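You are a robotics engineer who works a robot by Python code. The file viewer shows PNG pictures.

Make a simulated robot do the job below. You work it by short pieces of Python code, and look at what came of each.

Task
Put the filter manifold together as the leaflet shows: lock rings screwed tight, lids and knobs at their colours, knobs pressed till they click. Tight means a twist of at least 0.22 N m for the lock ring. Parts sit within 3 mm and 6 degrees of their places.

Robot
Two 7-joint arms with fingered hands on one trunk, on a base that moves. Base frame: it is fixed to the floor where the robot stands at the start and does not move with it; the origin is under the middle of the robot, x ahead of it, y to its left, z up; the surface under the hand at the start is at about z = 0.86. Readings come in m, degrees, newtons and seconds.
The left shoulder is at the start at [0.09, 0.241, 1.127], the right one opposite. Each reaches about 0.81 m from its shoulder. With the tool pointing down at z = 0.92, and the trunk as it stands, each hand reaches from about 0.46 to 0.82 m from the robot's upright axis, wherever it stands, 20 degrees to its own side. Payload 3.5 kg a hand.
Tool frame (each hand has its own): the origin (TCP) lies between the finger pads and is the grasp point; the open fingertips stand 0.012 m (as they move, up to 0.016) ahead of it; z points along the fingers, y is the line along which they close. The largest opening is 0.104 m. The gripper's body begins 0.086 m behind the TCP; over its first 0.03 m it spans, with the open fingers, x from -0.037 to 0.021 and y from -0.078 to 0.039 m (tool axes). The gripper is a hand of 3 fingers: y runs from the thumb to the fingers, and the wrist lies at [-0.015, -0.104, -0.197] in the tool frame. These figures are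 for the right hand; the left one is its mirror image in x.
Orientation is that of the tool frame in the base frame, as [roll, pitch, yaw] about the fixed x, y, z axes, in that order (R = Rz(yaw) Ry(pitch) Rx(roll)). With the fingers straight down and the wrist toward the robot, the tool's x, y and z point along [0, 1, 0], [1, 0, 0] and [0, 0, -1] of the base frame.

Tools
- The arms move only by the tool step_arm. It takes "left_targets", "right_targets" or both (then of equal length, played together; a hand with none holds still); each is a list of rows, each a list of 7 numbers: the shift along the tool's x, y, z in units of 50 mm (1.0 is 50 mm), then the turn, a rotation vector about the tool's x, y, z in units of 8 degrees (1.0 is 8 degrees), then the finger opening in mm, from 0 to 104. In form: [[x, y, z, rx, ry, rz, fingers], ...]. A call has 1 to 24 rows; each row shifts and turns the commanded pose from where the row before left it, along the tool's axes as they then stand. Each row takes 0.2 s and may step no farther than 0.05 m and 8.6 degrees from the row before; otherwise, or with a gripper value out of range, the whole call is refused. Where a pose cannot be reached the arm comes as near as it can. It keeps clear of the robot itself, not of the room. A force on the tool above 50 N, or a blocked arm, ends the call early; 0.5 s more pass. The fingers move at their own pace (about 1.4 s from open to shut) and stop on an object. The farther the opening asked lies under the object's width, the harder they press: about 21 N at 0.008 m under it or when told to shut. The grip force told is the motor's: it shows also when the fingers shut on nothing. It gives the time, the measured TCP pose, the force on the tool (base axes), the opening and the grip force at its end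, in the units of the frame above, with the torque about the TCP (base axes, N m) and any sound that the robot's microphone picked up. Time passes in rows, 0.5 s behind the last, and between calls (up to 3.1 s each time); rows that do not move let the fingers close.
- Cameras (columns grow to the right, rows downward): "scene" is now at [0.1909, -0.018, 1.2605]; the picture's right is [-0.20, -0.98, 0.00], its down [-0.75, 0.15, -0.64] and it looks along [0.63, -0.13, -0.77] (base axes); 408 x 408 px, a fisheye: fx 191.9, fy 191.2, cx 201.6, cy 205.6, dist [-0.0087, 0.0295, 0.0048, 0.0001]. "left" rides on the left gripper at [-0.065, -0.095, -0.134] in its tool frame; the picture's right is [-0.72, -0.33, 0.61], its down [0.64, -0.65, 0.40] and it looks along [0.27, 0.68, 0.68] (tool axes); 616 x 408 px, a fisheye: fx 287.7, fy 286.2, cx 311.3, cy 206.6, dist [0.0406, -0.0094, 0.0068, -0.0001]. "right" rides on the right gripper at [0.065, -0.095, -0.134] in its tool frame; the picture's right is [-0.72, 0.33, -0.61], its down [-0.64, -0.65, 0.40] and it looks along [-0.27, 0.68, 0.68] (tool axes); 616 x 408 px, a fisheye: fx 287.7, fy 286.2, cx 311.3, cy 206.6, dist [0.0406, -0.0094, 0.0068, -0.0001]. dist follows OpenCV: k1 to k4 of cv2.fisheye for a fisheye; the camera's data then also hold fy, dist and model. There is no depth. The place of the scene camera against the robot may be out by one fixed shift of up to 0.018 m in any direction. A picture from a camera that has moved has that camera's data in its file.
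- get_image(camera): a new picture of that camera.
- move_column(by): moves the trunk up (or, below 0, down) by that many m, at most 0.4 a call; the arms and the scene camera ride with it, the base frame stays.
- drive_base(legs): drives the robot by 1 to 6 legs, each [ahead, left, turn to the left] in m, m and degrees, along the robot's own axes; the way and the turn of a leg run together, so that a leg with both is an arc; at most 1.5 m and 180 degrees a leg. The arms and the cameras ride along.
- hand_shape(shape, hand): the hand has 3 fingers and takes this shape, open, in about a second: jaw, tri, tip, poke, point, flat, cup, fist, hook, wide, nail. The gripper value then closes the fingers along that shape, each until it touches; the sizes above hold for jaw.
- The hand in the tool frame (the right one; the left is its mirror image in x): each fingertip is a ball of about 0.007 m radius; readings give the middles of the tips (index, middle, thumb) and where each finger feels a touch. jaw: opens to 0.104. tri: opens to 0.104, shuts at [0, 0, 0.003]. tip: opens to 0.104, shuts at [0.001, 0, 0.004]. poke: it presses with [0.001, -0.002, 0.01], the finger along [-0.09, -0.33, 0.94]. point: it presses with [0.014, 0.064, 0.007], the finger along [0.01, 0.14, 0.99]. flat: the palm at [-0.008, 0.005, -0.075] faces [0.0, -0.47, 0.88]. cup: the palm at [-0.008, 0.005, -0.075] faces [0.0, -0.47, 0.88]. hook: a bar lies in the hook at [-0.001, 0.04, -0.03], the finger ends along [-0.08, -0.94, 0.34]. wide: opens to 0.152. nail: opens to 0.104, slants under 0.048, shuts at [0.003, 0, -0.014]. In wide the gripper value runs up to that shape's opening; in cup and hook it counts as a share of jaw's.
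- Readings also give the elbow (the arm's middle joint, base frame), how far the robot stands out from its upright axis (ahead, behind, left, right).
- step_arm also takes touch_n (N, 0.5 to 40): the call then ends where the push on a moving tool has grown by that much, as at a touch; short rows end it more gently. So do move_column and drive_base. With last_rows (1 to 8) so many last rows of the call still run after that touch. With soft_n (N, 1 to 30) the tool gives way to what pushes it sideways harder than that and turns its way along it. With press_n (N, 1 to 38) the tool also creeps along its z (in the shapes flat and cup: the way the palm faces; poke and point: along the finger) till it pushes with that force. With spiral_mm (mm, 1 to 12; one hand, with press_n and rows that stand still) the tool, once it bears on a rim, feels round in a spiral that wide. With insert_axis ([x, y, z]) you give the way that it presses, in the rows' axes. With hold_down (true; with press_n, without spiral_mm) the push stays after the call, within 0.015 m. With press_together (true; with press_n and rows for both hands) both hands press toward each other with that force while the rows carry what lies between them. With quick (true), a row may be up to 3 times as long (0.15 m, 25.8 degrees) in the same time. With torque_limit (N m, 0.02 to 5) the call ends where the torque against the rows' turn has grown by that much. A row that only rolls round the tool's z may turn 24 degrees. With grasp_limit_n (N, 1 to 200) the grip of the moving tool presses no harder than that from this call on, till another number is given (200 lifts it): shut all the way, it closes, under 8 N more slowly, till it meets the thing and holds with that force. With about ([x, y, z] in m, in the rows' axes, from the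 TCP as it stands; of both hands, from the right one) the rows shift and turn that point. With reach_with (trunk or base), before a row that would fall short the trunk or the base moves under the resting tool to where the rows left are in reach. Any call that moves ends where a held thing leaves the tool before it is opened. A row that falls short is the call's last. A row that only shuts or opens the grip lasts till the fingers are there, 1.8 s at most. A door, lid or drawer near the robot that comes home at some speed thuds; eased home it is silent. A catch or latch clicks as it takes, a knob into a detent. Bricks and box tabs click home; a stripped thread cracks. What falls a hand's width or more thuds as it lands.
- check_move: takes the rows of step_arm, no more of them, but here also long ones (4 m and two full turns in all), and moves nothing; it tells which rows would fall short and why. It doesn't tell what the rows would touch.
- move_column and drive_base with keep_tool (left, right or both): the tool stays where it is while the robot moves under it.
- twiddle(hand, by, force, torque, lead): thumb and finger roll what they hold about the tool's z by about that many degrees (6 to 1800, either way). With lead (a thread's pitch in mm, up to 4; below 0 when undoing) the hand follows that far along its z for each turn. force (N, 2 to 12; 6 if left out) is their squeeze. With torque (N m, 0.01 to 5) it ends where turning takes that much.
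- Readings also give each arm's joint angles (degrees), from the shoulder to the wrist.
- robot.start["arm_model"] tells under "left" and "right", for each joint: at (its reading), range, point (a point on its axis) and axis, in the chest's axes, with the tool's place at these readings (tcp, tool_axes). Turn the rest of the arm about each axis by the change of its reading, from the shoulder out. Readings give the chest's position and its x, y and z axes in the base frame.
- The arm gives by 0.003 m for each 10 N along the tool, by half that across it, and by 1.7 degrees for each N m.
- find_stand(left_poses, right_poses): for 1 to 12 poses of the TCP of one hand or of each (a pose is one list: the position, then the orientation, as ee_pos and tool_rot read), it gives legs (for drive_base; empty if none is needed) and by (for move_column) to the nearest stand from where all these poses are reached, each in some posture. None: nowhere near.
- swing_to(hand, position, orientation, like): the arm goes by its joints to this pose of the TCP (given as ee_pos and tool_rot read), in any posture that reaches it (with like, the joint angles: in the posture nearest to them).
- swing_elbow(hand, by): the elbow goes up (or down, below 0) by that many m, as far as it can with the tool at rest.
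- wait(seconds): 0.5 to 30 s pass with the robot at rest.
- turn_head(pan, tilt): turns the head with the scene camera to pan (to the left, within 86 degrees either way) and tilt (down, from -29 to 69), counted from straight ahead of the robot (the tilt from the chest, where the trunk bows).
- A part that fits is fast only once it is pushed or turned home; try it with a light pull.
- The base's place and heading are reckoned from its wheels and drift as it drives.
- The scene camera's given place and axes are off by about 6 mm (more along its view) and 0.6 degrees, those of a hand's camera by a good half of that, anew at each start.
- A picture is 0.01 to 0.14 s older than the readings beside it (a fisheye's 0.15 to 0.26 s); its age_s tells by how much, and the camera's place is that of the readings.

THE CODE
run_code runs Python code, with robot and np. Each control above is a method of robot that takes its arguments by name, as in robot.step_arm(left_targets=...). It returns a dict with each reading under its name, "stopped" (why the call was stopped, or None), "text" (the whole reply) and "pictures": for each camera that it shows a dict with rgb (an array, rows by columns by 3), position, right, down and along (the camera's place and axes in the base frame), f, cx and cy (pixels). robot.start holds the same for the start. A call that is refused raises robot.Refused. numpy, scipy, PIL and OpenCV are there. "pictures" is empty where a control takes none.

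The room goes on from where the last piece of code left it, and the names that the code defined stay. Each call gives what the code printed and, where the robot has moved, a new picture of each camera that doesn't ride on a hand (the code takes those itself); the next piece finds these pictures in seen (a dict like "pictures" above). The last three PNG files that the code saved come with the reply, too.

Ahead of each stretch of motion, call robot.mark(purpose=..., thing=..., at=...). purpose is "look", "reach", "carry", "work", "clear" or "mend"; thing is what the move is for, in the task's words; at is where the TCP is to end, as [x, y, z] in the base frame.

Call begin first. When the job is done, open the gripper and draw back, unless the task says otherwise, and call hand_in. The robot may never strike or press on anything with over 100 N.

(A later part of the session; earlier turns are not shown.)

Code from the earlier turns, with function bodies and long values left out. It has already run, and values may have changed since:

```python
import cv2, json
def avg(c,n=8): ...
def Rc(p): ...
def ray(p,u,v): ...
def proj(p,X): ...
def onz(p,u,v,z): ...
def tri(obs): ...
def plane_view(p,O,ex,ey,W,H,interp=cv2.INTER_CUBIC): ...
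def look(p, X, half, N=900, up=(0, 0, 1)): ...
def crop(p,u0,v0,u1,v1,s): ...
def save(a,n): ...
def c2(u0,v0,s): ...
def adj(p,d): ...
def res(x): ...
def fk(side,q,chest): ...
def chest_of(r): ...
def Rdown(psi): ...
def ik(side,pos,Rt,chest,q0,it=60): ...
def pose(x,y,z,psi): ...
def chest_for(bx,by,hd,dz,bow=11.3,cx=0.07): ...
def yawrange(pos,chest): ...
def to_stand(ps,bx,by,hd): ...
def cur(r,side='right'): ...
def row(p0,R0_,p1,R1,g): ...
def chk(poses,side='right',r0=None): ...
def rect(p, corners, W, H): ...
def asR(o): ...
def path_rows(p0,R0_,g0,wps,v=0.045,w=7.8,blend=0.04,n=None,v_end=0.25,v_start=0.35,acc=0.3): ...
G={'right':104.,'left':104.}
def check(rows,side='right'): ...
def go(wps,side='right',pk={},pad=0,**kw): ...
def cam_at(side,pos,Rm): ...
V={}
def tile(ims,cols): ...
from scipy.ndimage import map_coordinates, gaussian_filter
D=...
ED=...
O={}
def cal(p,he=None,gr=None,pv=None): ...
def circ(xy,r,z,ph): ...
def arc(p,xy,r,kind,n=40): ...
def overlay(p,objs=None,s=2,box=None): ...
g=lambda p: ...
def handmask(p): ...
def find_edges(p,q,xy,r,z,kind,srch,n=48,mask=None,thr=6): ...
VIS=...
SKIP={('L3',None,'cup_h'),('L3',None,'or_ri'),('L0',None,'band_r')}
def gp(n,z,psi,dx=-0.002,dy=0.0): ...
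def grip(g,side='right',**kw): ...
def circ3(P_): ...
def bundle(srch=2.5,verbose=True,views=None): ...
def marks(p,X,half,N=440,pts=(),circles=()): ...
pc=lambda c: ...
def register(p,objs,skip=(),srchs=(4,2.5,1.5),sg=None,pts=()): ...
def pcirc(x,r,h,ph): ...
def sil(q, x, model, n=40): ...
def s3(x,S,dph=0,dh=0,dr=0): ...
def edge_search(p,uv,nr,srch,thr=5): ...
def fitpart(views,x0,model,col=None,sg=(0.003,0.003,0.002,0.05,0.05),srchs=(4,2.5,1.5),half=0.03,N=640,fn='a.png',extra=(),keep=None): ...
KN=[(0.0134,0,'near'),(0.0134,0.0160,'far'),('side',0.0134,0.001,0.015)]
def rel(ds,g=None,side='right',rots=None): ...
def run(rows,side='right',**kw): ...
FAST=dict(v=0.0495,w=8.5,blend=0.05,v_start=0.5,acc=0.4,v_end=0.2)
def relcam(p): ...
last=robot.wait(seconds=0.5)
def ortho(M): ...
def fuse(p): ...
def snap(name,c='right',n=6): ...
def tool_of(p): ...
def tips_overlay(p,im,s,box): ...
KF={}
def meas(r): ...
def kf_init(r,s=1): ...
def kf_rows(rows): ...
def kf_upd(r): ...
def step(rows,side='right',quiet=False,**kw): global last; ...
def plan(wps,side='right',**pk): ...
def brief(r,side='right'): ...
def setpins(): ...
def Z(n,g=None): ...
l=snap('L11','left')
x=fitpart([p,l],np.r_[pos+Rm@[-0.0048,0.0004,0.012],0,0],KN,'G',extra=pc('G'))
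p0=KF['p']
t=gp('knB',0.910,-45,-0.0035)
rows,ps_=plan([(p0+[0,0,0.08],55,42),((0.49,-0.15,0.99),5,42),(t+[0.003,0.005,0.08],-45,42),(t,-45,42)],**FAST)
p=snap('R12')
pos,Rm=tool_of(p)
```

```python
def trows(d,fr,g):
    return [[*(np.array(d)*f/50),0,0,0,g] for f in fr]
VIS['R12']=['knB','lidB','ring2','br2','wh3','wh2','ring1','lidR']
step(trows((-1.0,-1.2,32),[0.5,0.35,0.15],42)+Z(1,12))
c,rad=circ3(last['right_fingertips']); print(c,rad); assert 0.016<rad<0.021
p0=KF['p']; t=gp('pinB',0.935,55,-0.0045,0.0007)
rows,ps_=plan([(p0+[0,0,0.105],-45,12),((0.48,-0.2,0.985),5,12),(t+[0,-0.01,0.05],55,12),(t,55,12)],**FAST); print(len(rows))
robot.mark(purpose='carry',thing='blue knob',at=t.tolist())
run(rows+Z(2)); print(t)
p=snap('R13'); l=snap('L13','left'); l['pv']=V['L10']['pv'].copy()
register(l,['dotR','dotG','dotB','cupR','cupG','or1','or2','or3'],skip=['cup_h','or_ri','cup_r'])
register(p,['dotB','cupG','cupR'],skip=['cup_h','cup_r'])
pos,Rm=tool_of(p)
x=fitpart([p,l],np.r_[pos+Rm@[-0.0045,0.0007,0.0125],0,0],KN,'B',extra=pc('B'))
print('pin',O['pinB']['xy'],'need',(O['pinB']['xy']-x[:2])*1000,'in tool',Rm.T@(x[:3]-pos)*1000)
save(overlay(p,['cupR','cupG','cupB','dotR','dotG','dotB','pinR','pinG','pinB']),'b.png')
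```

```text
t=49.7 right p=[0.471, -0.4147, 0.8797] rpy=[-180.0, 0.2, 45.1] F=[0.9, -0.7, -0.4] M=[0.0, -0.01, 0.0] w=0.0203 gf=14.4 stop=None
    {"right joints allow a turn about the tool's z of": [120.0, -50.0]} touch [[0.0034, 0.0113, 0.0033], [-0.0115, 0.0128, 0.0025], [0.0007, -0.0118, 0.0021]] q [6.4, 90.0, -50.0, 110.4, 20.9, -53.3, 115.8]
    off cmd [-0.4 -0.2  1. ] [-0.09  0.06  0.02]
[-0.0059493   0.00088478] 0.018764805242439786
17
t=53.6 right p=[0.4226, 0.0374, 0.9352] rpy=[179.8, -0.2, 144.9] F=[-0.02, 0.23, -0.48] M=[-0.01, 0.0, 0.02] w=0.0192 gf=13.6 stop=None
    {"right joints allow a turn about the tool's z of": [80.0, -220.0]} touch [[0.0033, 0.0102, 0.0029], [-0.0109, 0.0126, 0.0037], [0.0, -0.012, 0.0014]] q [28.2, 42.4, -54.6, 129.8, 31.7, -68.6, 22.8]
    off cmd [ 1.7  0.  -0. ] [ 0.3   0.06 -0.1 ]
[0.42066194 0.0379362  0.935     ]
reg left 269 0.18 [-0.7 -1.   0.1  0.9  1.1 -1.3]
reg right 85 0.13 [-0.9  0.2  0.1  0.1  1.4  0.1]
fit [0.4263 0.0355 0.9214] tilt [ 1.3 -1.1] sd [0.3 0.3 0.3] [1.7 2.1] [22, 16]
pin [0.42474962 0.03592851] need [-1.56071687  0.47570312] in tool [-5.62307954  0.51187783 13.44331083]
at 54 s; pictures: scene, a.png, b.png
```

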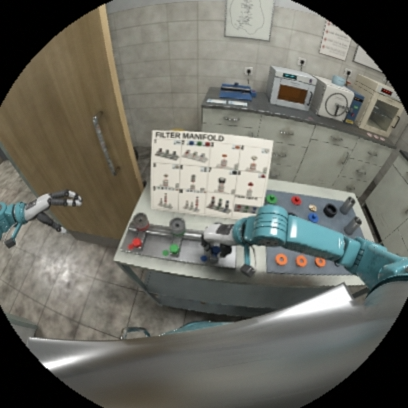

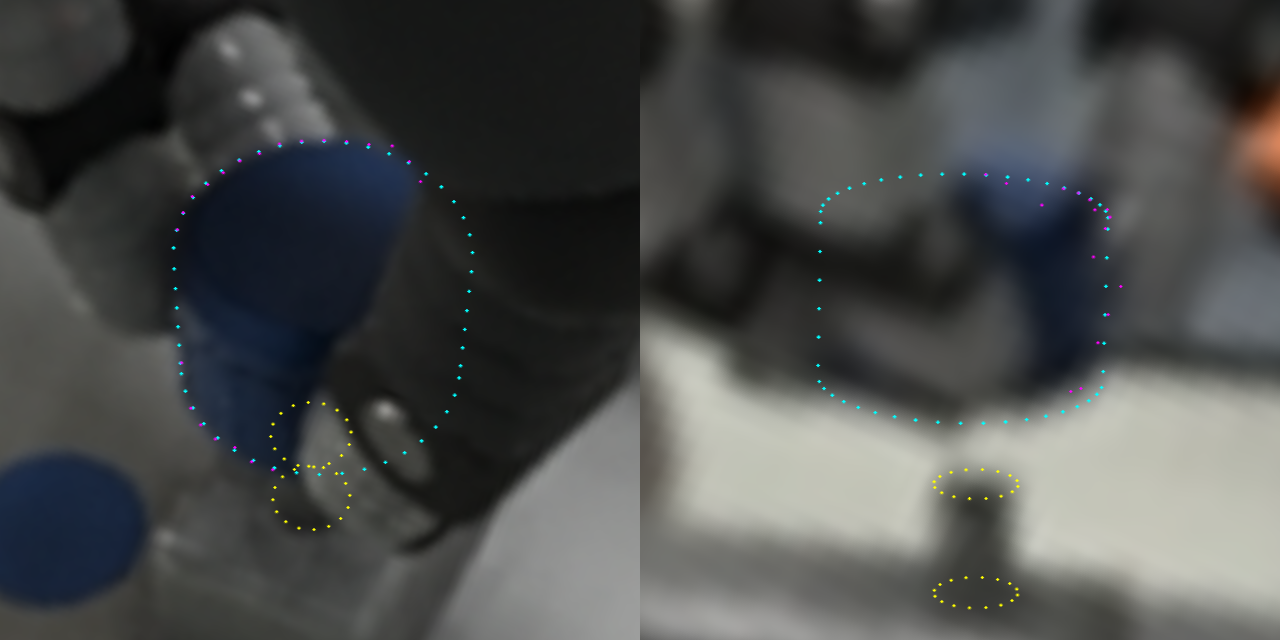

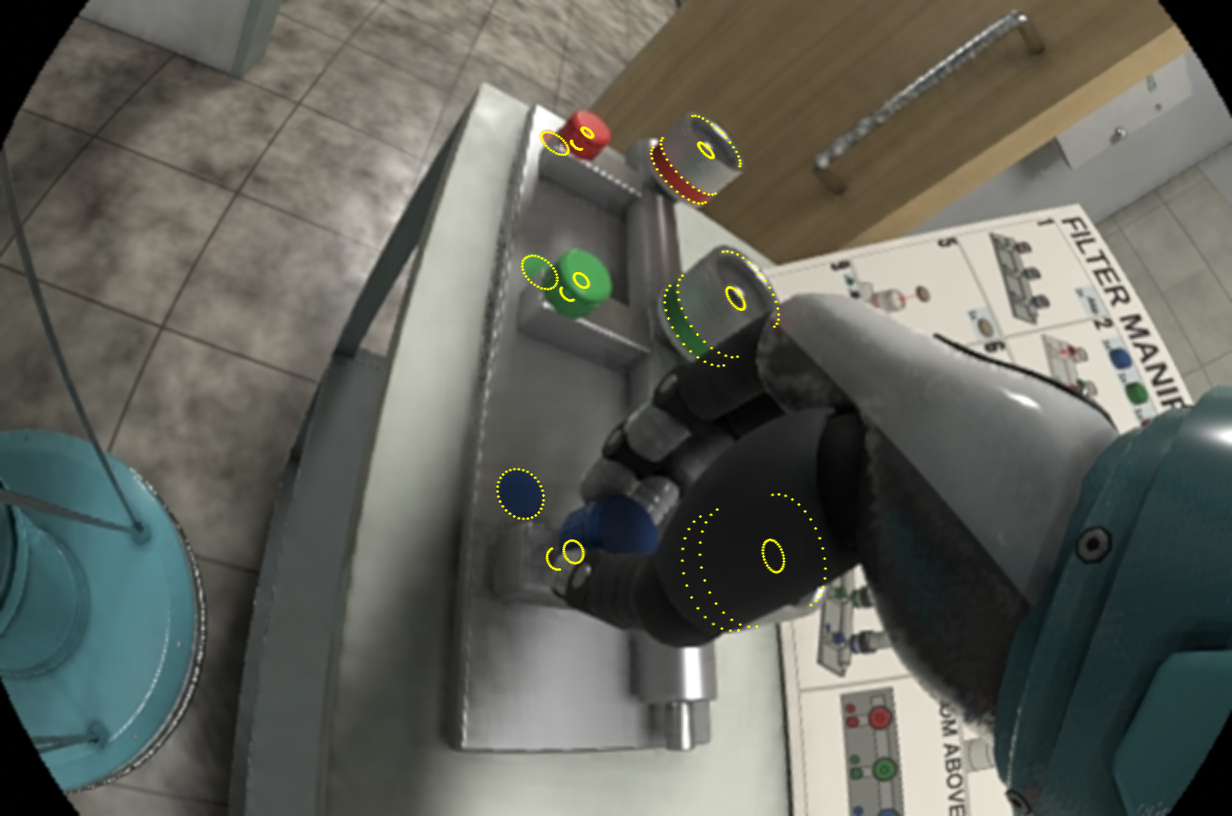

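```python
robot.mark(purpose='work',thing='blue knob',at=[0.421,0.038,0.913])
step(rel([(-0.0015,0.0005,-0.006),(0,0,-0.004)]),quiet=True)
r=step(Z(6),press_n=20,spiral_mm=3)
l=snap('L14','left'); l['pv']=V['L13']['pv']; p=snap('R14'); p['pv']=V['R13']['pv'].copy(); register(p,['dotB','cupG','cupR'],skip=['cup_h','cup_r'])
pos,Rm=tool_of(p)
x=fitpart([p,l],np.r_[pos+Rm@[-0.0056,0.0004,0.013],0,0],KN,'B',extra=pc('B'))
```

```text
t=57.0 right p=[0.4203, 0.0378, 0.912] rpy=[179.6, 0.3, 145.0] F=[-1.05, -0.54, 6.38] M=[0.05, -0.04, 0.01] w=0.019 gf=19.6 stop=stopped in row 6 (right hand): it sank and bears again, or is held from two sides; the commanded pose is now the measured one
    {"right joints allow a turn about the tool's z of": [90.0, -220.0], 'the right tool went since the first touch': [-0.0003, 0.0008, -0.0012], 'heard': 'snap'} touch [[0.0032, 0.0096, 0.0032], [-0.0113, 0.0126, 0.0037], [-0.0001, -0.0127, 0.0019]] q [25.9, 41.6, -55.9, 127.0, 28.4, -65.4, 21.8]
reg right 86 0.18 [ 0.   1.1  0.2 -0.9  0.7  1.1]
fit [0.4243 0.0363 0.8992] tilt [-1.7 -1.5] sd [0.4 0.3 0.4] [1.9 2.1] [22, 15]
at 57 s; pictures: scene, a.png
```

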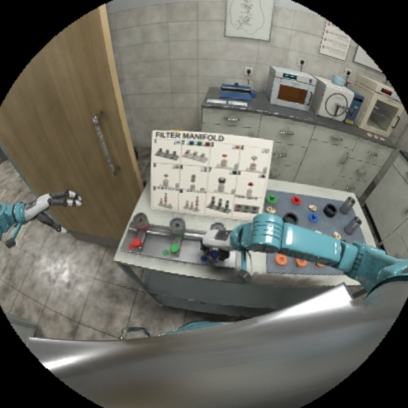

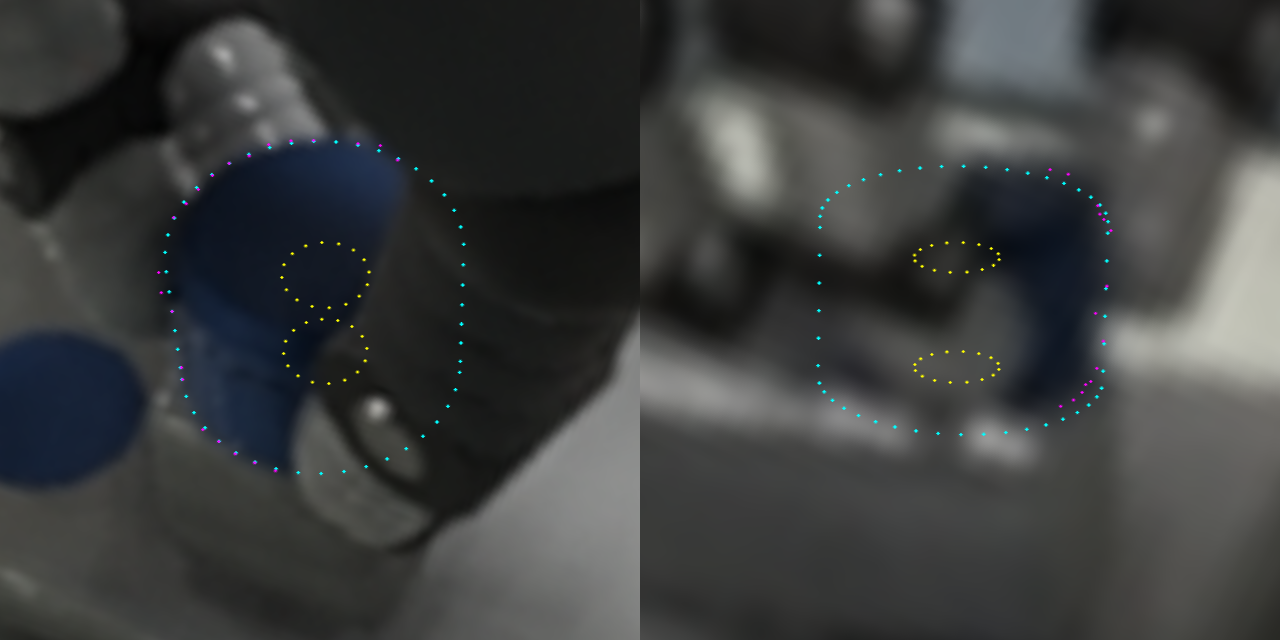

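```python
step(rel([(0,0,0.0025),(0,0,0.002)]+[(0,0,0)]*2))
assert last['right_mean force'][2]<-1
robot.mark(purpose='clear',thing='blue knob',at=[0.42,0.037,0.965])
grip(42)
p0=KF['p']; t=gp('or1',0.905,40,-0.003)
rows,ps_=plan([(p0+[-0.003,0,0.06],55,42),(t+[0.005,0.02,0.05],40,56),(t,40,56)],**FAST); print(len(rows))
robot.mark(purpose='reach',thing='gasket',at=(t-[0,0,0.022]).tolist())
run(rows+Z(2,56)); print(t)
p=snap('R15'); register(p,['or1','wh1','ring1','dotB','cupB'],skip=['cup_h','cup_r'],srchs=(5,3,1.5))
pos,Rm=tool_of(p); print('tool',pos,'top in tool',Rm.T@(np.r_[O['or1']['xy'],D['or_z']]-pos)*1000)
save(overlay(p),'a.png')
cc=lambda c:[(O['cup'+c]['xy'],0.0245,0.9535),(O['cup'+c]['xy'],0.021,0.9535),(O['cup'+c]['xy'],0.021,0.9465),(O['cup'+c]['xy'],0.0055,0.9465)]
save(tile([marks(p,np.r_[O['or1']['xy'],0.878],0.03,660,circles=[(O['or1']['xy'],0.02,0.8803),(O['or1']['xy'],0.02,0.876)]),
           marks(V['L13'],np.r_[O['or1']['xy'],0.878],0.03,660,circles=[(O['or1']['xy'],0.02,0.8803),(O['or1']['xy'],0.02,0.876)]),
           marks(V['R13'],np.r_[O['cupG']['xy'],0.945],0.035,660,circles=cc('G')),marks(V['L13'],np.r_[O['cupR']['xy'],0.945],0.035,660,circles=cc('R'))],2),'b.png')
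```

```text
t=58.3 right p=[0.4213, 0.0387, 0.9132] rpy=[179.8, 0.3, 145.0] F=[-2.34, 0.4, -6.03] M=[0.01, 0.01, 0.0] w=0.018 gf=16.8 stop=None
    {"right joints allow a turn about the tool's z of": [90.0, -220.0]} touch [[0.0044, 0.0096, 0.0021], [-0.0103, 0.0124, 0.0042], [-0.0003, -0.0131, 0.0019]] q [26.1, 41.7, -55.9, 127.2, 28.6, -65.7, 21.8]
t=60.5 right p=[0.4214, 0.0386, 0.9129] rpy=[179.7, 0.3, 145.0] F=[-0.41, -0.1, -0.38] M=[0.0, 0.01, -0.03] w=0.0411 gf=0.0 stop=None
    {"right joints allow a turn about the tool's z of": [90.0, -220.0]} touch None q [25.9, 41.7, -55.8, 127.2, 28.5, -65.5, 21.8]
    off cmd [ 0.5  0.3 -1.6] [-0.04  0.03  0.01]
8
t=62.6 right p=[0.4053, -0.1831, 0.9054] rpy=[-180.0, 0.0, 130.1] F=[0.23, -0.14, -0.13] M=[0.0, 0.0, -0.04] w=0.0551 gf=0.0 stop=None
    {"right joints allow a turn about the tool's z of": [90.0, 0.0]} touch None q [-2.2, 89.6, -43.4, 132.0, 17.1, -25.5, 51.6]
    off cmd [0.7 1.2 0.6] [ 0.03 -0.01  0.08]
[ 0.40378445 -0.18386134  0.905     ]
reg right 106 0.22 [-0.3 -0.1  0.7 -1.3 -0.7  0.7]
tool [ 0.40457577 -0.18299586  0.90567638] top in tool [-3.11642038 -1.14789212 25.37140253]
at 63 s; pictures: scene, a.png, b.png
```

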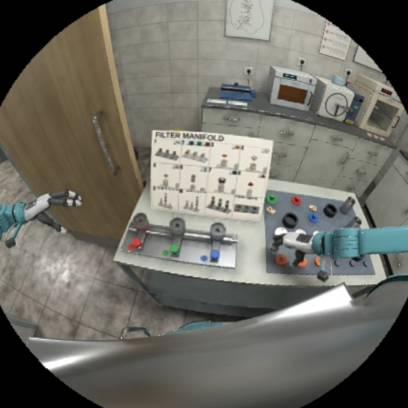

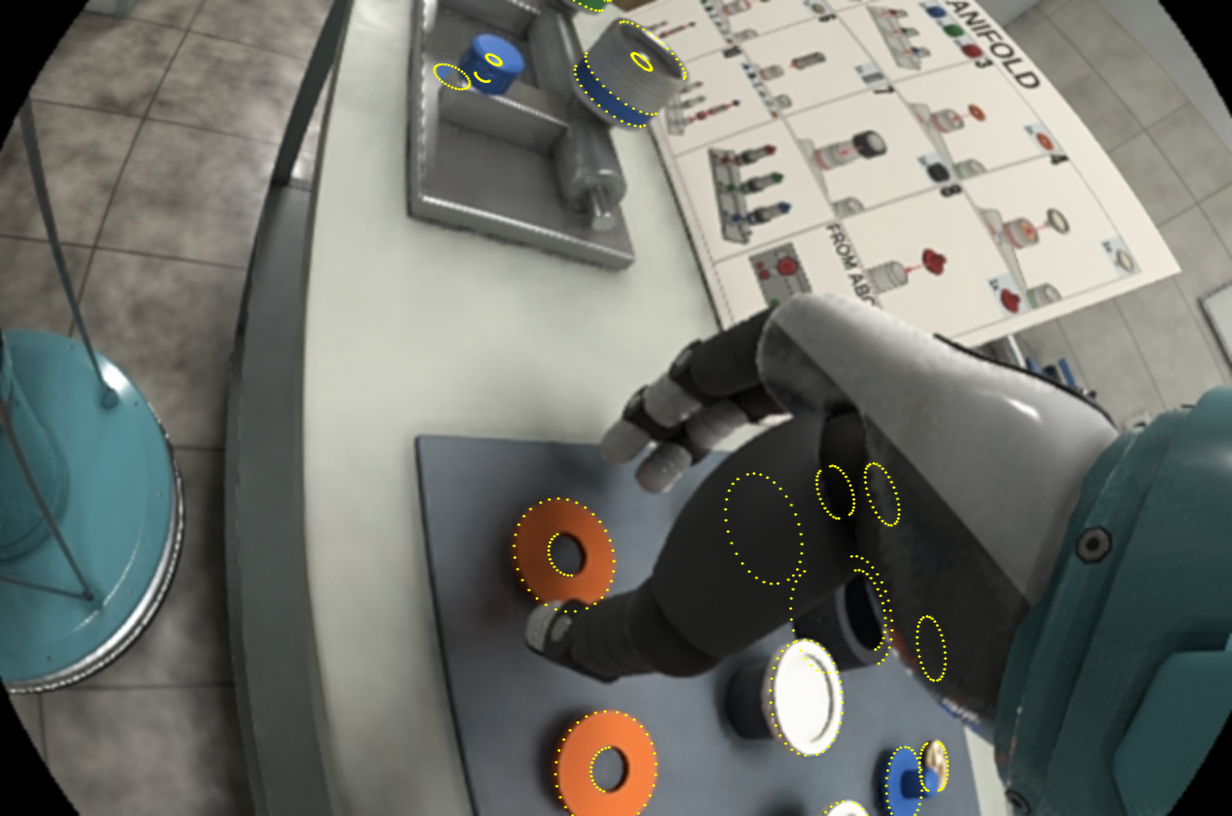

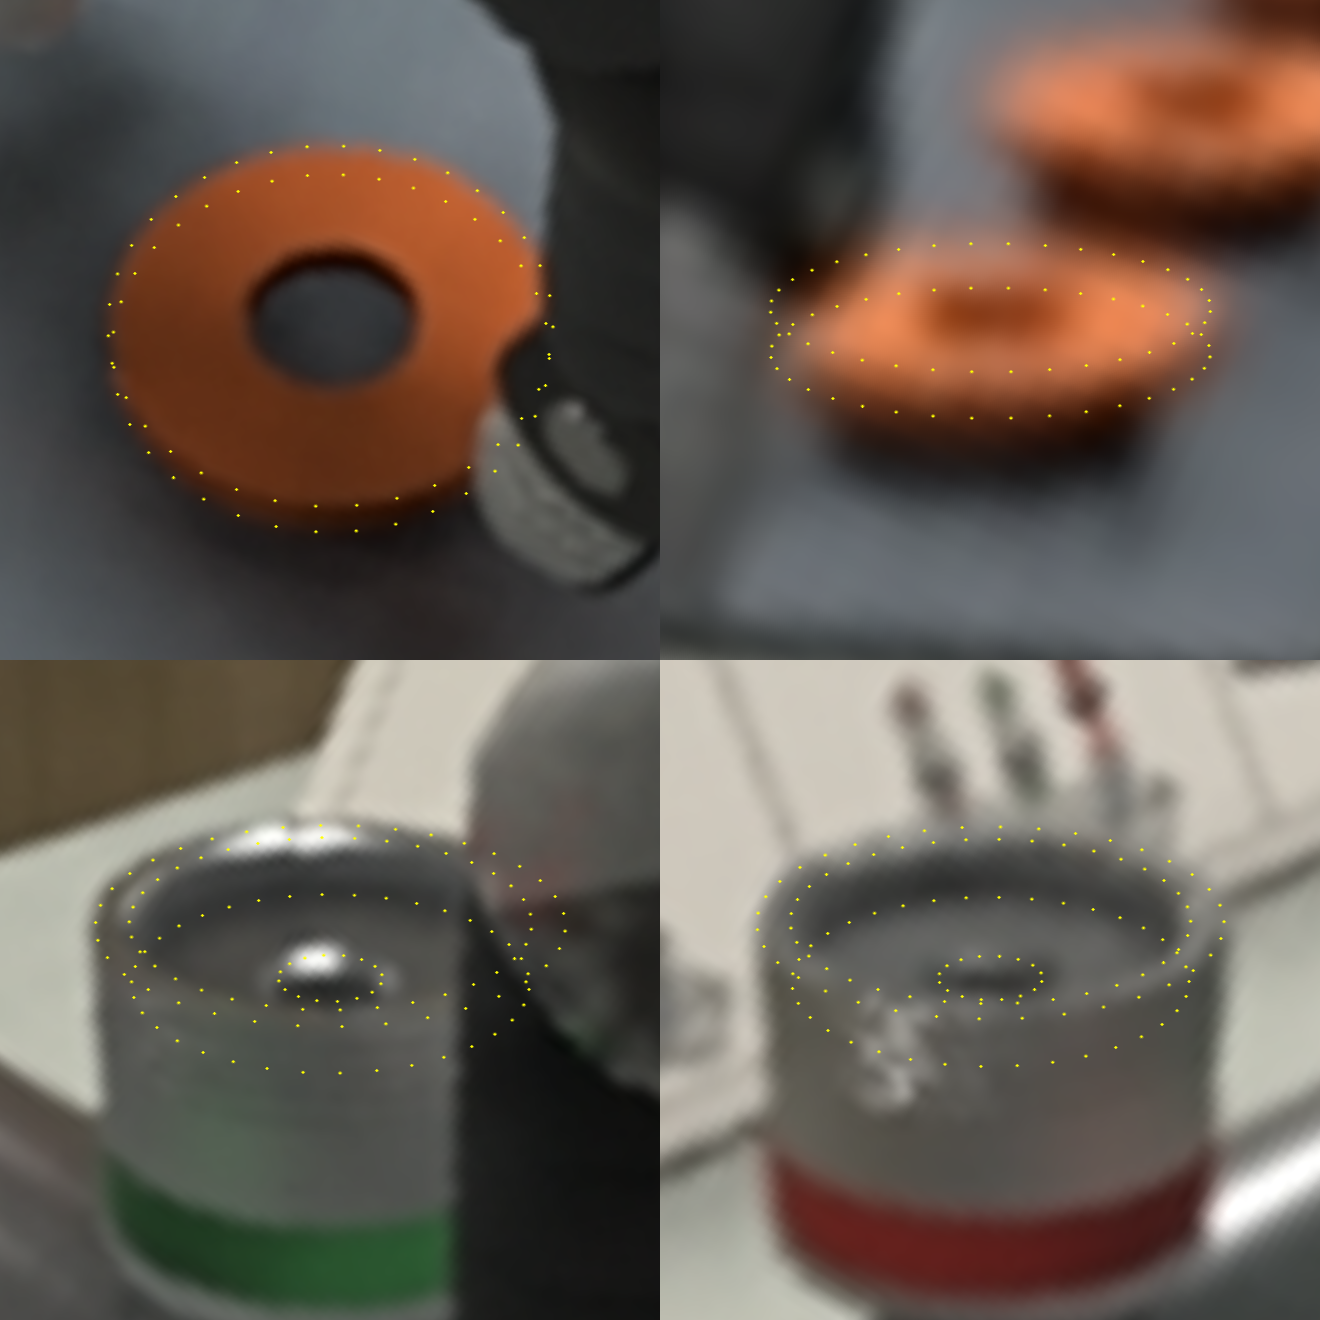

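```python
VIS['R15']=['or1','or2','wh1','cupB']; SKIP|={('R15',None,'cup_h'),('R15',None,'cup_r')}
step(trows((0,-1.3,23.0),[0.5,0.35,0.15],52)+Z(1,26),grasp_limit_n=8)
print(last['right_fingertips'],circ3(last['right_fingertips']))
p=snap('R16'); p['pv']=V['R15']['pv'].copy(); register(p,['or2','wh1','cupB'],skip=['cup_h','cup_r'])
pos,Rm=tool_of(p)
GK=[(0.0198,0.0032,'far'),(0.0198,0.0,'near'),(0.0076,0.0032,'near'),(0.0076,0.0,'far')]
x=fitpart([p],np.r_[O['or1']['xy'],0.877,0,0],GK,'O',sg=(0.003,0.003,0.0005,0.02,0.02),N=900,half=0.04)
print('in tool',Rm.T@(x[:3]-pos)*1000)
```

```text
t=64.7 right p=[0.4034, -0.1837, 0.8825] rpy=[-180.0, 0.0, 130.1] F=[-0.1, 0.4, 0.9] M=[0.0, 0.02, 0.03] w=0.0342 gf=7.6 stop=None
    {"right joints allow a turn about the tool's z of": [100.0, 0.0]} touch [[0.0048, 0.0178, 0.0039], [-0.0103, 0.0192, 0.0044], [0.0, -0.0197, 0.0029]] q [-3.0, 85.2, -44.3, 128.4, 15.3, -25.2, 49.6]
    off cmd [-0.1  0.9  0. ] [ 0.01 -0.04  0.01]
[[0.0068, 0.0217, 0.0028], [-0.0122, 0.0245, 0.0037], [0.0001, -0.0232, 0.0024]] (array([-0.00600678,  0.00066115]), np.float64(0.02463020487739691))
reg right 66 0.24 [ 0.6  0.5 -0.3 -1.  -0.1  0.6]
fit [ 0.4062 -0.1864  0.8769] tilt [0.3 0.6] sd [0.4 0.2 0.5] [1.  0.6] [23]
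in tool [-4.33810296 -0.31856576  5.13297745]
at 65 s; pictures: scene, a.png
```

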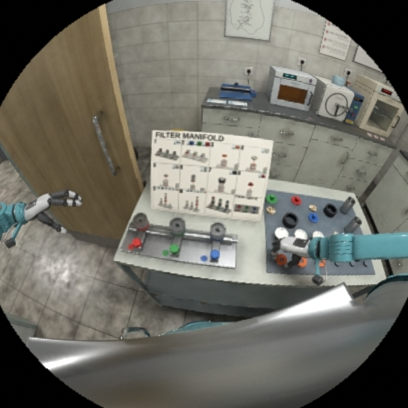

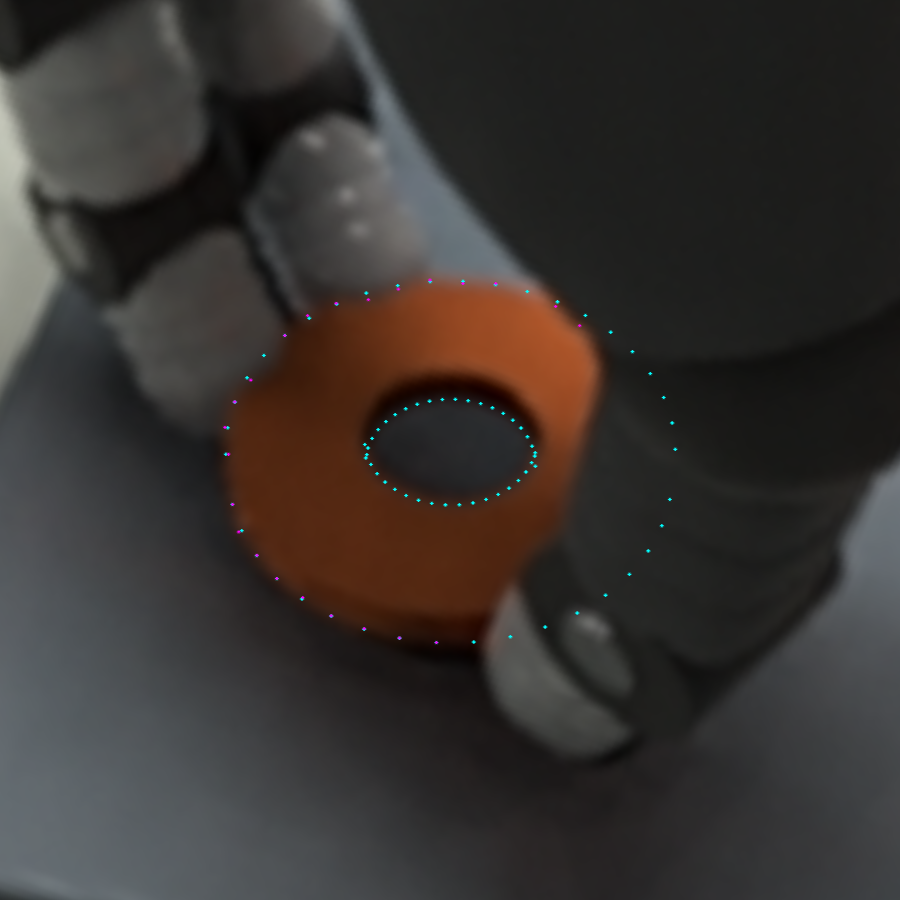

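```python
ED['kp']=[('kn_r','kp_z','far'),('kn_r','pin_b','near')]; D['kp_z']=0.916
for c in 'RGB': O['kp'+c]=dict(t='kp',xy=O['pin'+c]['xy'].copy())
p0=KF['p']; t=gp('cupR',0.973,35,-0.0045,-0.0003)
rows,ps_=plan([(p0+[0.004,0,0.07],40,26),((0.47,0.0,0.992),38,26),(t+[-0.003,-0.02,0.022],35,26),(t,35,26)],**FAST); print(len(rows)); print(np.array([q[0] for q in ps_]).round(3))
robot.mark(purpose='carry',thing='gasket',at=(t-[0,0,0.008]).tolist())
run(rows+Z(2)); print(t)
p=snap('R17'); l=snap('L17','left'); l['pv']=V['L10']['pv'].copy()
register(l,['dotR','dotG','dotB','cupR','cupG','kpR','kpG','kpB'],skip=['cup_h','or_ri','cup_r'])
register(p,['dotR','dotG','cupR','kpR','kpG'],skip=['cup_h','cup_r'])
pos,Rm=tool_of(p)
x=fitpart([p,l],np.r_[pos+Rm@[-0.0045,-0.0003,0.005],0,0],GK[:2],'O',extra=cc('R')[:2],half=0.04)
print('cup',O['cupR']['xy'],'need',(O['cupR']['xy']-x[:2])*1000,'in tool',Rm.T@(x[:3]-pos)*1000)
save(overlay(p,['cupR','cupG','cupB','dotR','dotG','dotB','kpR','kpG','kpB']),'b.png')
```

```text
13
[[ 0.405 -0.184  0.907]
 [ 0.411 -0.17   0.946]
 [ 0.426 -0.128  0.964]
 [ 0.441 -0.084  0.974]
 [ 0.457 -0.039  0.984]
 [ 0.471  0.007  0.99 ]
 [ 0.482  0.055  0.993]
 [ 0.492  0.102  0.993]
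 [ 0.502  0.149  0.994]
 [ 0.512  0.197  0.994]
 [ 0.522  0.244  0.992]
 [ 0.527  0.27   0.98 ]
 [ 0.528  0.276  0.973]]
t=68.0 right p=[0.5277, 0.275, 0.9729] rpy=[179.9, -0.1, 125.0] F=[-0.06, -0.05, -0.08] M=[0.0, -0.01, 0.01] w=0.0339 gf=8.4 stop=None
    {"right joints allow a turn about the tool's z of": [50.0, -80.0]} touch [[0.0044, 0.0171, 0.0039], [-0.0109, 0.0193, 0.0044], [-0.0008, -0.0184, 0.003]] q [57.1, -4.7, -67.3, 77.5, 21.9, -75.7, 44.9]
    off cmd [-0.4 -0.3  0.1] [ 0.13 -0.01  0.05]
[0.52822438 0.27607387 0.973     ]
reg left 269 0.2 [-0.6 -0.6 -0.1 -0.1  1.2 -1.4]
reg right 94 0.29 [ 0.6  0.7  0.2 -1.9 -0.1  1.8]
fit [0.5314 0.272  0.967 ] tilt [-0.   0.9] sd [0.3 0.2 0.2] [0.8 0.6] [22, 29]
cup [0.53055973 0.27221561] need [-0.85884276  0.22247326] in tool [-5.5137186   0.10674061  5.92036618]
at 68 s; pictures: scene, a.png, b.png
```

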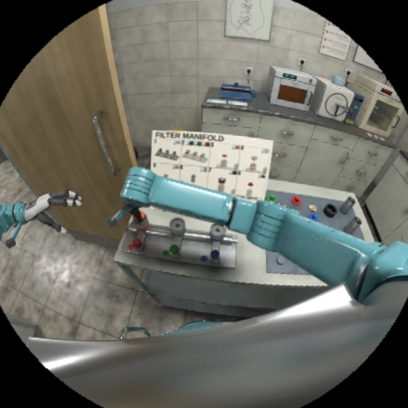

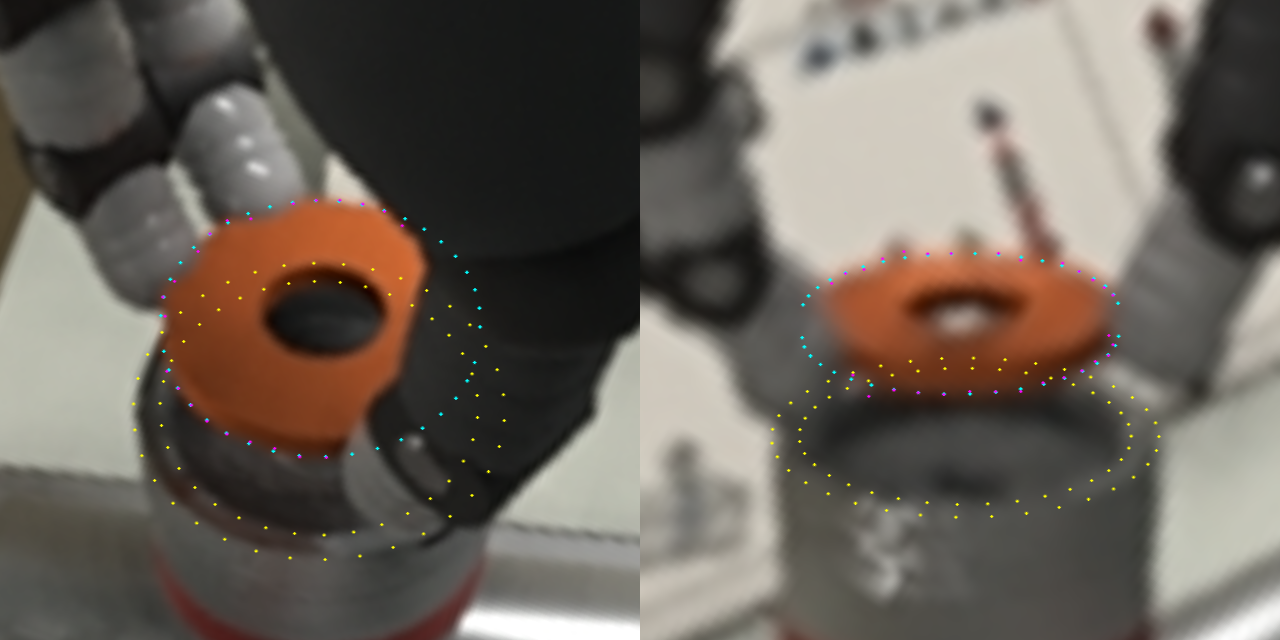

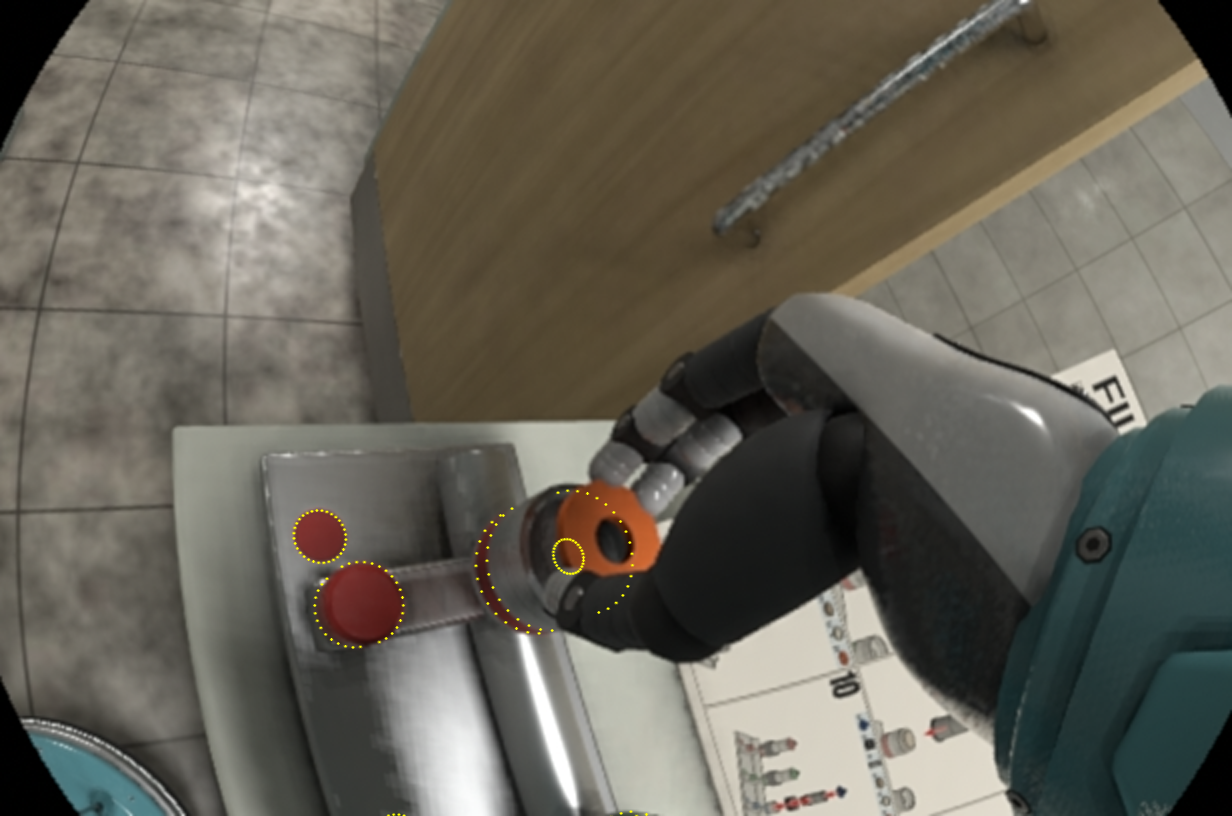

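```python
def scale_ch(a,s,cx=311.3,cy=206.6):
    M=np.float32([[s,0,cx*(1-s)],[0,s,cy*(1-s)]]); return cv2.warpAffine(a,M,(616,408),flags=cv2.INTER_CUBIC,borderMode=cv2.BORDER_REPLICATE)
CA={}
for cam,ns in [('left',['L0','L3']),('right',['R0','R15','R13'])]:
    out=[]
    for ch in (0,2):
        ss=np.linspace(0.994,1.006,25); sc=np.zeros(len(ss))
        for n in ns:
            a=V[n]['rgbf']; hp=lambda z:(gaussian_filter(z,0.8)-gaussian_filter(z,2.5))[30:380,60:560]
            g_=hp(a[...,1])
            for i,s in enumerate(ss): h=hp(scale_ch(a[...,ch].copy(),s)); sc[i]+=(h*g_).sum()/np.sqrt((h*h).sum()*(g_*g_).sum())
        k=np.argmax(sc); pf=np.polyfit(ss[max(0,k-3):k+4]-1,sc[max(0,k-3):k+4],2); out.append(1-pf[1]/2/pf[0])
    CA[cam]=out
print(CA)
def deca(p):
    if p.get('deca') or p['cam'] not in CA: return
    a=p['rgbf'].copy()
    for ch,s in zip((0,2),CA[p['cam']]): a[...,ch]=scale_ch(a[...,ch].copy(),s)
    p['rgbf']=a; p['rgb']=np.clip(a+.5,0,255).astype(np.uint8); p['deca']=True; p.pop('sm',None)
for p in V.values(): deca(p)
def snap(name,c='right',n=6):
    p=avg(c,n); p['cam']=c; p['tcp']=cur(last,c) if c!='scene' else None; p['rd']={k:v for k,v in last.items() if k!='pictures'}; V[name]=p; fuse(p); deca(p); return p
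VIS['R10']=['dotG','dotB','cupR','kpR']; VIS['R13']=['dotB','cupG','cupR','kpG','kpR']; VIS['R17']=['dotR','cupR','kpR']; VIS['R15']=['or1','or2','wh1','cupB','kpB']
VIS['L17']=['dotR','dotG','dotB','cupR','cupG','kpR','kpG','kpB']
for v in ['R10','R13','R17','L17','L3','R0']: SKIP|={(v,None,'cup_h'),(v,None,'cup_r')}
SKIP|={('L0',None,'cup_r')}
for s in (2.5,2): bundle(s,False)
bundle(1.5); setpins()
p=V['R17']; l=V['L17']; pos,Rm=tool_of(p)
cc=lambda c:[(O['cup'+c]['xy'],0.0245,0.9535),(O['cup'+c]['xy'],0.021,0.9535),(O['cup'+c]['xy'],D['band_r'],D['band_t'])]
x=fitpart([p,l],np.r_[pos+Rm@[-0.0055,0,0.0055],0,0],GK[:2],'O',extra=cc('R'),half=0.04)
print('cup',O['cupR']['xy'],'need',(O['cupR']['xy']-x[:2])*1000,'in tool',Rm.T@(x[:3]-pos)*1000)
```

```text
{'left': [np.float64(1.0000065740756603), np.float64(1.0000263281211232)], 'right': [np.float64(0.9999891293657667), np.float64(1.0000143006329978)]}
HE {'left': [0.1, -0.2, 2.7, 1.4, 2.5, 1.1], 'right': [0.4, -1.9, -2.3, -2.6, 2.9, -4.4]} sdR [1.1 0.9 1.1 1.5 1.5 1.4] pre [ 0.4  0.  -0.  -0.  -0.1  1.6]
  R0 0.18 [-0.3, -0.2, 0.1, -1.5, -1.0, 0.0]
  L0 0.18 [0.4, 0.2, -0.4, 1.1, -0.4, 0.5]
  R3 0.18 [0.4, 0.1, -0.2, -0.1, 0.9, -0.8]
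  L3 0.17 [0.2, 0.3, 0.2, 0.3, 0.3, -0.9]
  R4 0.18 [0.1, -0.2, 0.3, 0.6, -0.3, -0.4]
  R6 0.12 [-0.5, -0.3, 0.1, -0.4, 0.6, -0.1]
  R8 0.17 [0.6, 0.6, -0.2, 0.2, -1.5, 0.8]
  R12 0.17 [-0.3, 0.1, 0.9, -0.2, 0.2, 0.9]
  R15 0.15 [-0.2, -0.4, 0.2, -0.2, -0.4, -0.4]
  R10 0.16 [0.3, 0.5, -0.7, -0.1, 0.6, 0.1]
  R13 0.18 [-0.3, -0.0, -0.5, -0.6, 0.8, -0.5]
  R17 0.15 [0.5, 0.2, 0.4, -0.6, -0.3, 0.4]
  L17 0.19 [-0.4, -0.3, -0.0, -0.2, 0.3, -0.7]
{'band_b': 0.9216, 'band_r': 0.0244, 'band_t': 0.931, 'br_r': 0.0166, 'br_z': 0.8732, 'cup_f': 0.9465, 'cup_h': 0.0069, 'dot_r': 0.0109, 'kn_r': 0.0138, 'kn_z': 0.8824, 'kp_z': 0.9162, 'lid_b': 0.8763, 'lid_r': 0.023, 'lid_z': 0.8774, 'mat': 0.8665, 'or_b': 0.8794, 'or_r': 0.0199, 'or_ri': 0.0078, 'or_z': 0.8801, 'pin_b': 0.9, 'plate': 0.8745, 'ring_r': 0.0296, 'ring_ri': 0.0219, 'ring_z': 0.8941, 'tube_fr': 0.0195, 'tube_r': 0.0177, 'tube_z': 0.945, 'wh_b': 0.897, 'wh_r': 0.0244, 'wh_z': 0.899}
{'br1': ([0.623, -0.2037], 1.0), 'br2': ([0.6269, -0.4067], 1.0), 'br3': ([0.4791, -0.4709], 0.8), 'cupB': ([0.4892, 0.0245], 0.8), 'cupG': ([0.5102, 0.1475], 0.9), 'cupR': ([0.5311, 0.2715], 1.0), 'dotB': ([0.4285, 0.0686], 0.7), 'dotG': ([0.4494, 0.192], 0.8), 'dotR': ([0.4704, 0.3154], 0.9), 'knB': ([0.4695, -0.4168], 0.8), 'knG': ([0.4021, -0.6031], 0.9), 'knR': ([0.5312, -0.4865], 0.9), 'kpB': ([0.4253, 0.0353], 0.9), 'kpG': ([0.4461, 0.1589], 0.8), 'kpR': ([0.4666, 0.2825], 0.9), 'lidB': ([0.5717, -0.3831], 0.9), 'lidG': ([0.6763, -0.2191], 1.0), 'lidR': ([0.665, -0.334], 1.0), 'or1': ([0.4062, -0.1865], 0.6), 'or2': ([0.392, -0.2602], 0.6), 'or3': ([0.3802, -0.3371], 0.7), 'ring1': ([0.5609, -0.2665], 0.8), 'ring2': ([0.6014, -0.488], 1.0), 'ring3': ([0.3852, -0.5301], 0.8), 'tube1': ([0.6088, -0.5801], 1.4), 'tube3': ([0.4034, -0.4215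], 1.0), 'wh1': ([0.4955, -0.2037], 0.7), 'wh2': ([0.4822, -0.2775], 0.7), 'wh3': ([0.4689, -0.3514], 0.7)}
fit [0.5319 0.2715 0.9673] tilt [-0.   0.7] sd [0.3 0.2 0.2] [0.8 0.6] [22, 29]
cup [0.53108632 0.27154309] need [-0.81766647  0.06855173] in tool [-5.84837784  0.51458503  5.8403457 ]
at 68 s; pictures: a.png
```

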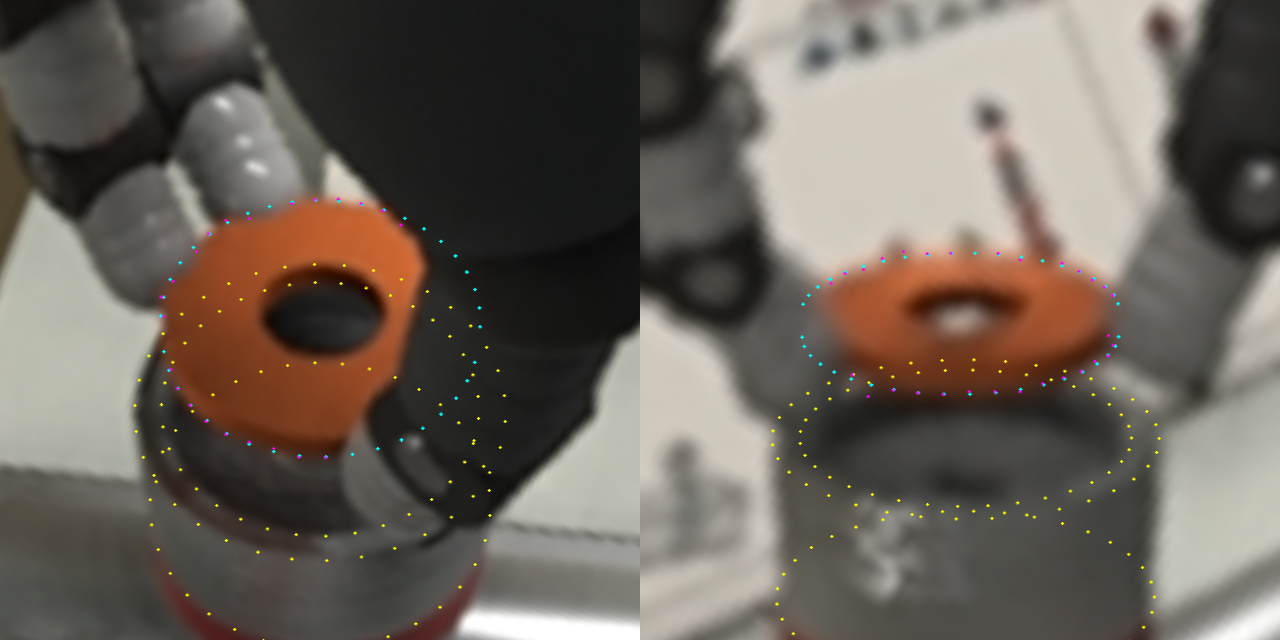

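```python
step(rel([(-0.0008,0.0001,-0.004),(0,0,-0.002)])+Z(1))
def both(tag,lo,ro,skip=('cup_h','cup_r','or_ri')):
    pl=LASTV['left']; pr=LASTV['right']
    p=snap('R'+tag); l=snap('L'+tag,'left'); l['pv']=pl['pv'].copy()
    register(l,lo,skip=skip); register(p,ro,skip=skip,srchs=(5,3,1.5)); LASTV['left']=l; LASTV['right']=p
    return p,l
LASTV=dict(left=V['L17'],right=V['R17'])
LO=['dotR','dotG','dotB','cupR','cupG','kpR','kpG','kpB']
p,l=both('18',LO,['dotR','cupR','kpR']); pos,Rm=tool_of(p)
x=fitpart([p,l],np.r_[pos+Rm@[-0.0055,0,0.0055],0,0],GK[:2],'O',extra=cc('R')[:2],half=0.04)
print('cup',O['cupR']['xy'],'need',(O['cupR']['xy']-x[:2])*1000,'in tool',Rm.T@(x[:3]-pos)*1000)
```

```text
t=68.8 right p=[0.5271, 0.2743, 0.9667] rpy=[179.9, -0.1, 125.0] F=[-0.4, -0.4, -0.6] M=[0.0, 0.0, 0.02] w=0.0343 gf=7.9 stop=None
    {"right joints allow a turn about the tool's z of": [50.0, -80.0]} touch [[0.0041, 0.017, 0.0034], [-0.0098, 0.0188, 0.0031], [-0.0012, -0.0187, 0.0028]] q [59.0, -3.7, -70.9, 77.2, 24.1, -74.0, 47.7]
    off cmd [ 0.4 -1.7  0.3] [0.08 0.01 0.02]
reg left 271 0.18 [-0.3  0.3 -0.1 -0.5  0.6 -1. ]
reg right 92 0.2 [ 0.6  0.2  0.7 -0.2 -0.5  0.4]
fit [0.5315 0.2714 0.9623] tilt [-1.1  0.7] sd [0.3 0.2 0.2] [0.8 0.7] [23, 27]
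cup [0.53108632 0.27154309] need [-0.36676602  0.14931922] in tool [-5.88879826  0.22636004  5.56121345]
at 69 s; pictures: scene, a.png
```

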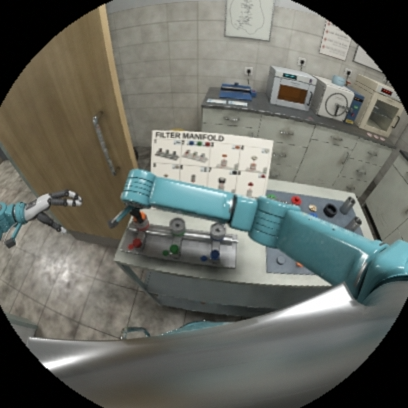

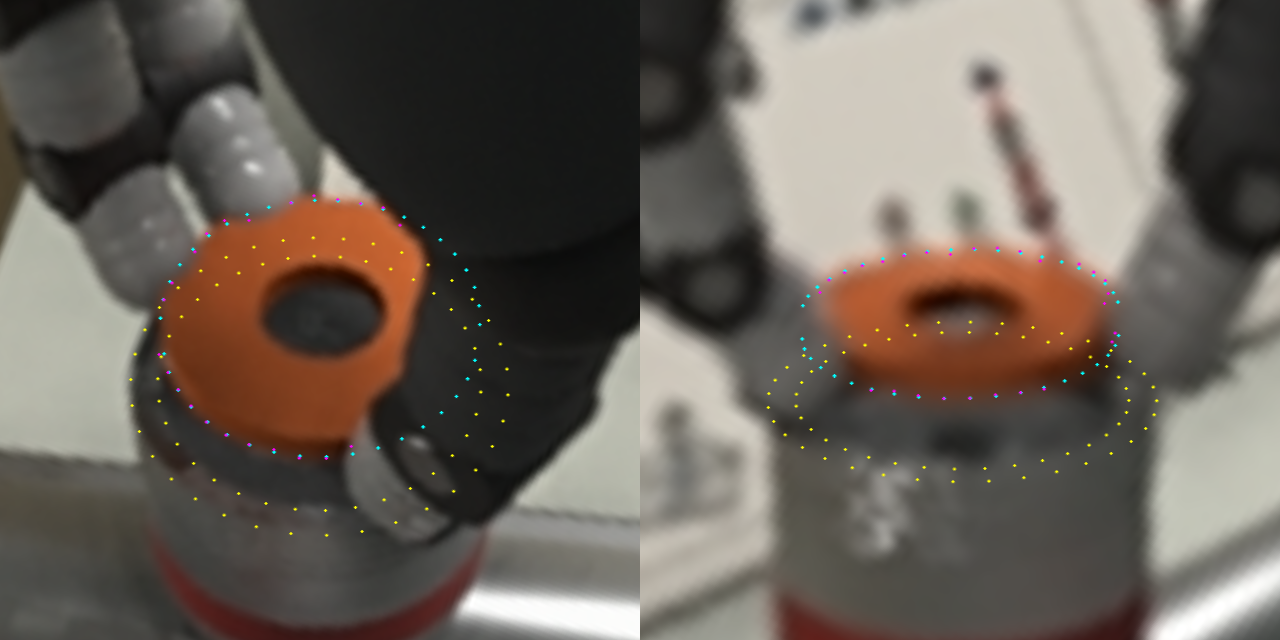

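```python
step(rel([(-0.0003,0.0001,-0.0025)])+Z(1))
p,l=both('19',LO,['dotR','cupR','kpR']); pos,Rm=tool_of(p)
x=fitpart([p,l],np.r_[pos+Rm@[-0.0055,0,0.0055],0,0],GK[:2],'O',extra=cc('R')[:2],half=0.04)
need=(O['cupR']['xy']-x[:2])*1000; print('need',need,'in tool',Rm.T@(x[:3]-pos)*1000)
if np.linalg.norm(need)<0.6 and np.abs(x[3:]).max()<0.06:
    robot.mark(purpose='clear',thing='gasket',at=(pos+[0,0,0.03]).tolist())
    grip(46)
    p,l=both('20',LO,['dotR','cupR','kpR'])
    save(tile([marks(v,np.r_[O['cupR']['xy'],0.95],0.04,640,circles=[(O['cupR']['xy'],0.0198,0.9497)]) for v in (p,l)],2),'b.png')
```

```text
t=69.6 right p=[0.5273, 0.2755, 0.9654] rpy=[179.9, -0.2, 125.0] F=[0.1, 0.5, -1.0] M=[0.0, 0.02, 0.0] w=0.0343 gf=7.9 stop=None
    {"right joints allow a turn about the tool's z of": [50.0, -80.0]} touch [[0.0042, 0.017, 0.0047], [-0.0099, 0.0187, 0.0031], [-0.0002, -0.0185, 0.0035]] q [60.1, -3.4, -72.5, 77.0, 25.2, -73.1, 49.0]
    off cmd [ 0.8 -0.4  1.6] [0.21 0.02 0.04]
reg left 270 0.2 [-0.4 -0.1 -0.2 -1.1  0.5 -0.2]
reg right 90 0.16 [ 0.2  0.6  0.4  0.3 -0.1  0.3]
fit [0.5308 0.2716 0.9613] tilt [-0.4 -0.1] sd [0.3 0.2 0.2] [0.8 0.6] [21, 29]
need [ 0.23860602 -0.05820638] in tool [-5.75822848 -0.55007602  4.68956645]
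t=71.0 right p=[0.5268, 0.2743, 0.9652] rpy=[179.9, -0.1, 125.0] F=[-0.17, 0.01, 0.72] M=[-0.04, -0.03, 0.01] w=0.0456 gf=0.0 stop=None
    {"right joints allow a turn about the tool's z of": [50.0, -80.0]} touch None q [60.0, -3.4, -72.5, 77.0, 25.1, -73.1, 49.0]
    off cmd [ 0.4 -1.1  1. ] [ 0.13 -0.01  0.04]
reg left 271 0.2 [-0.4 -0.  -0.1 -1.   0.5 -0.3]
reg right 90 0.15 [-0.1  0.8  0.5  0.3  0.4  0.8]
at 71 s; pictures: scene, a.png, b.png
```

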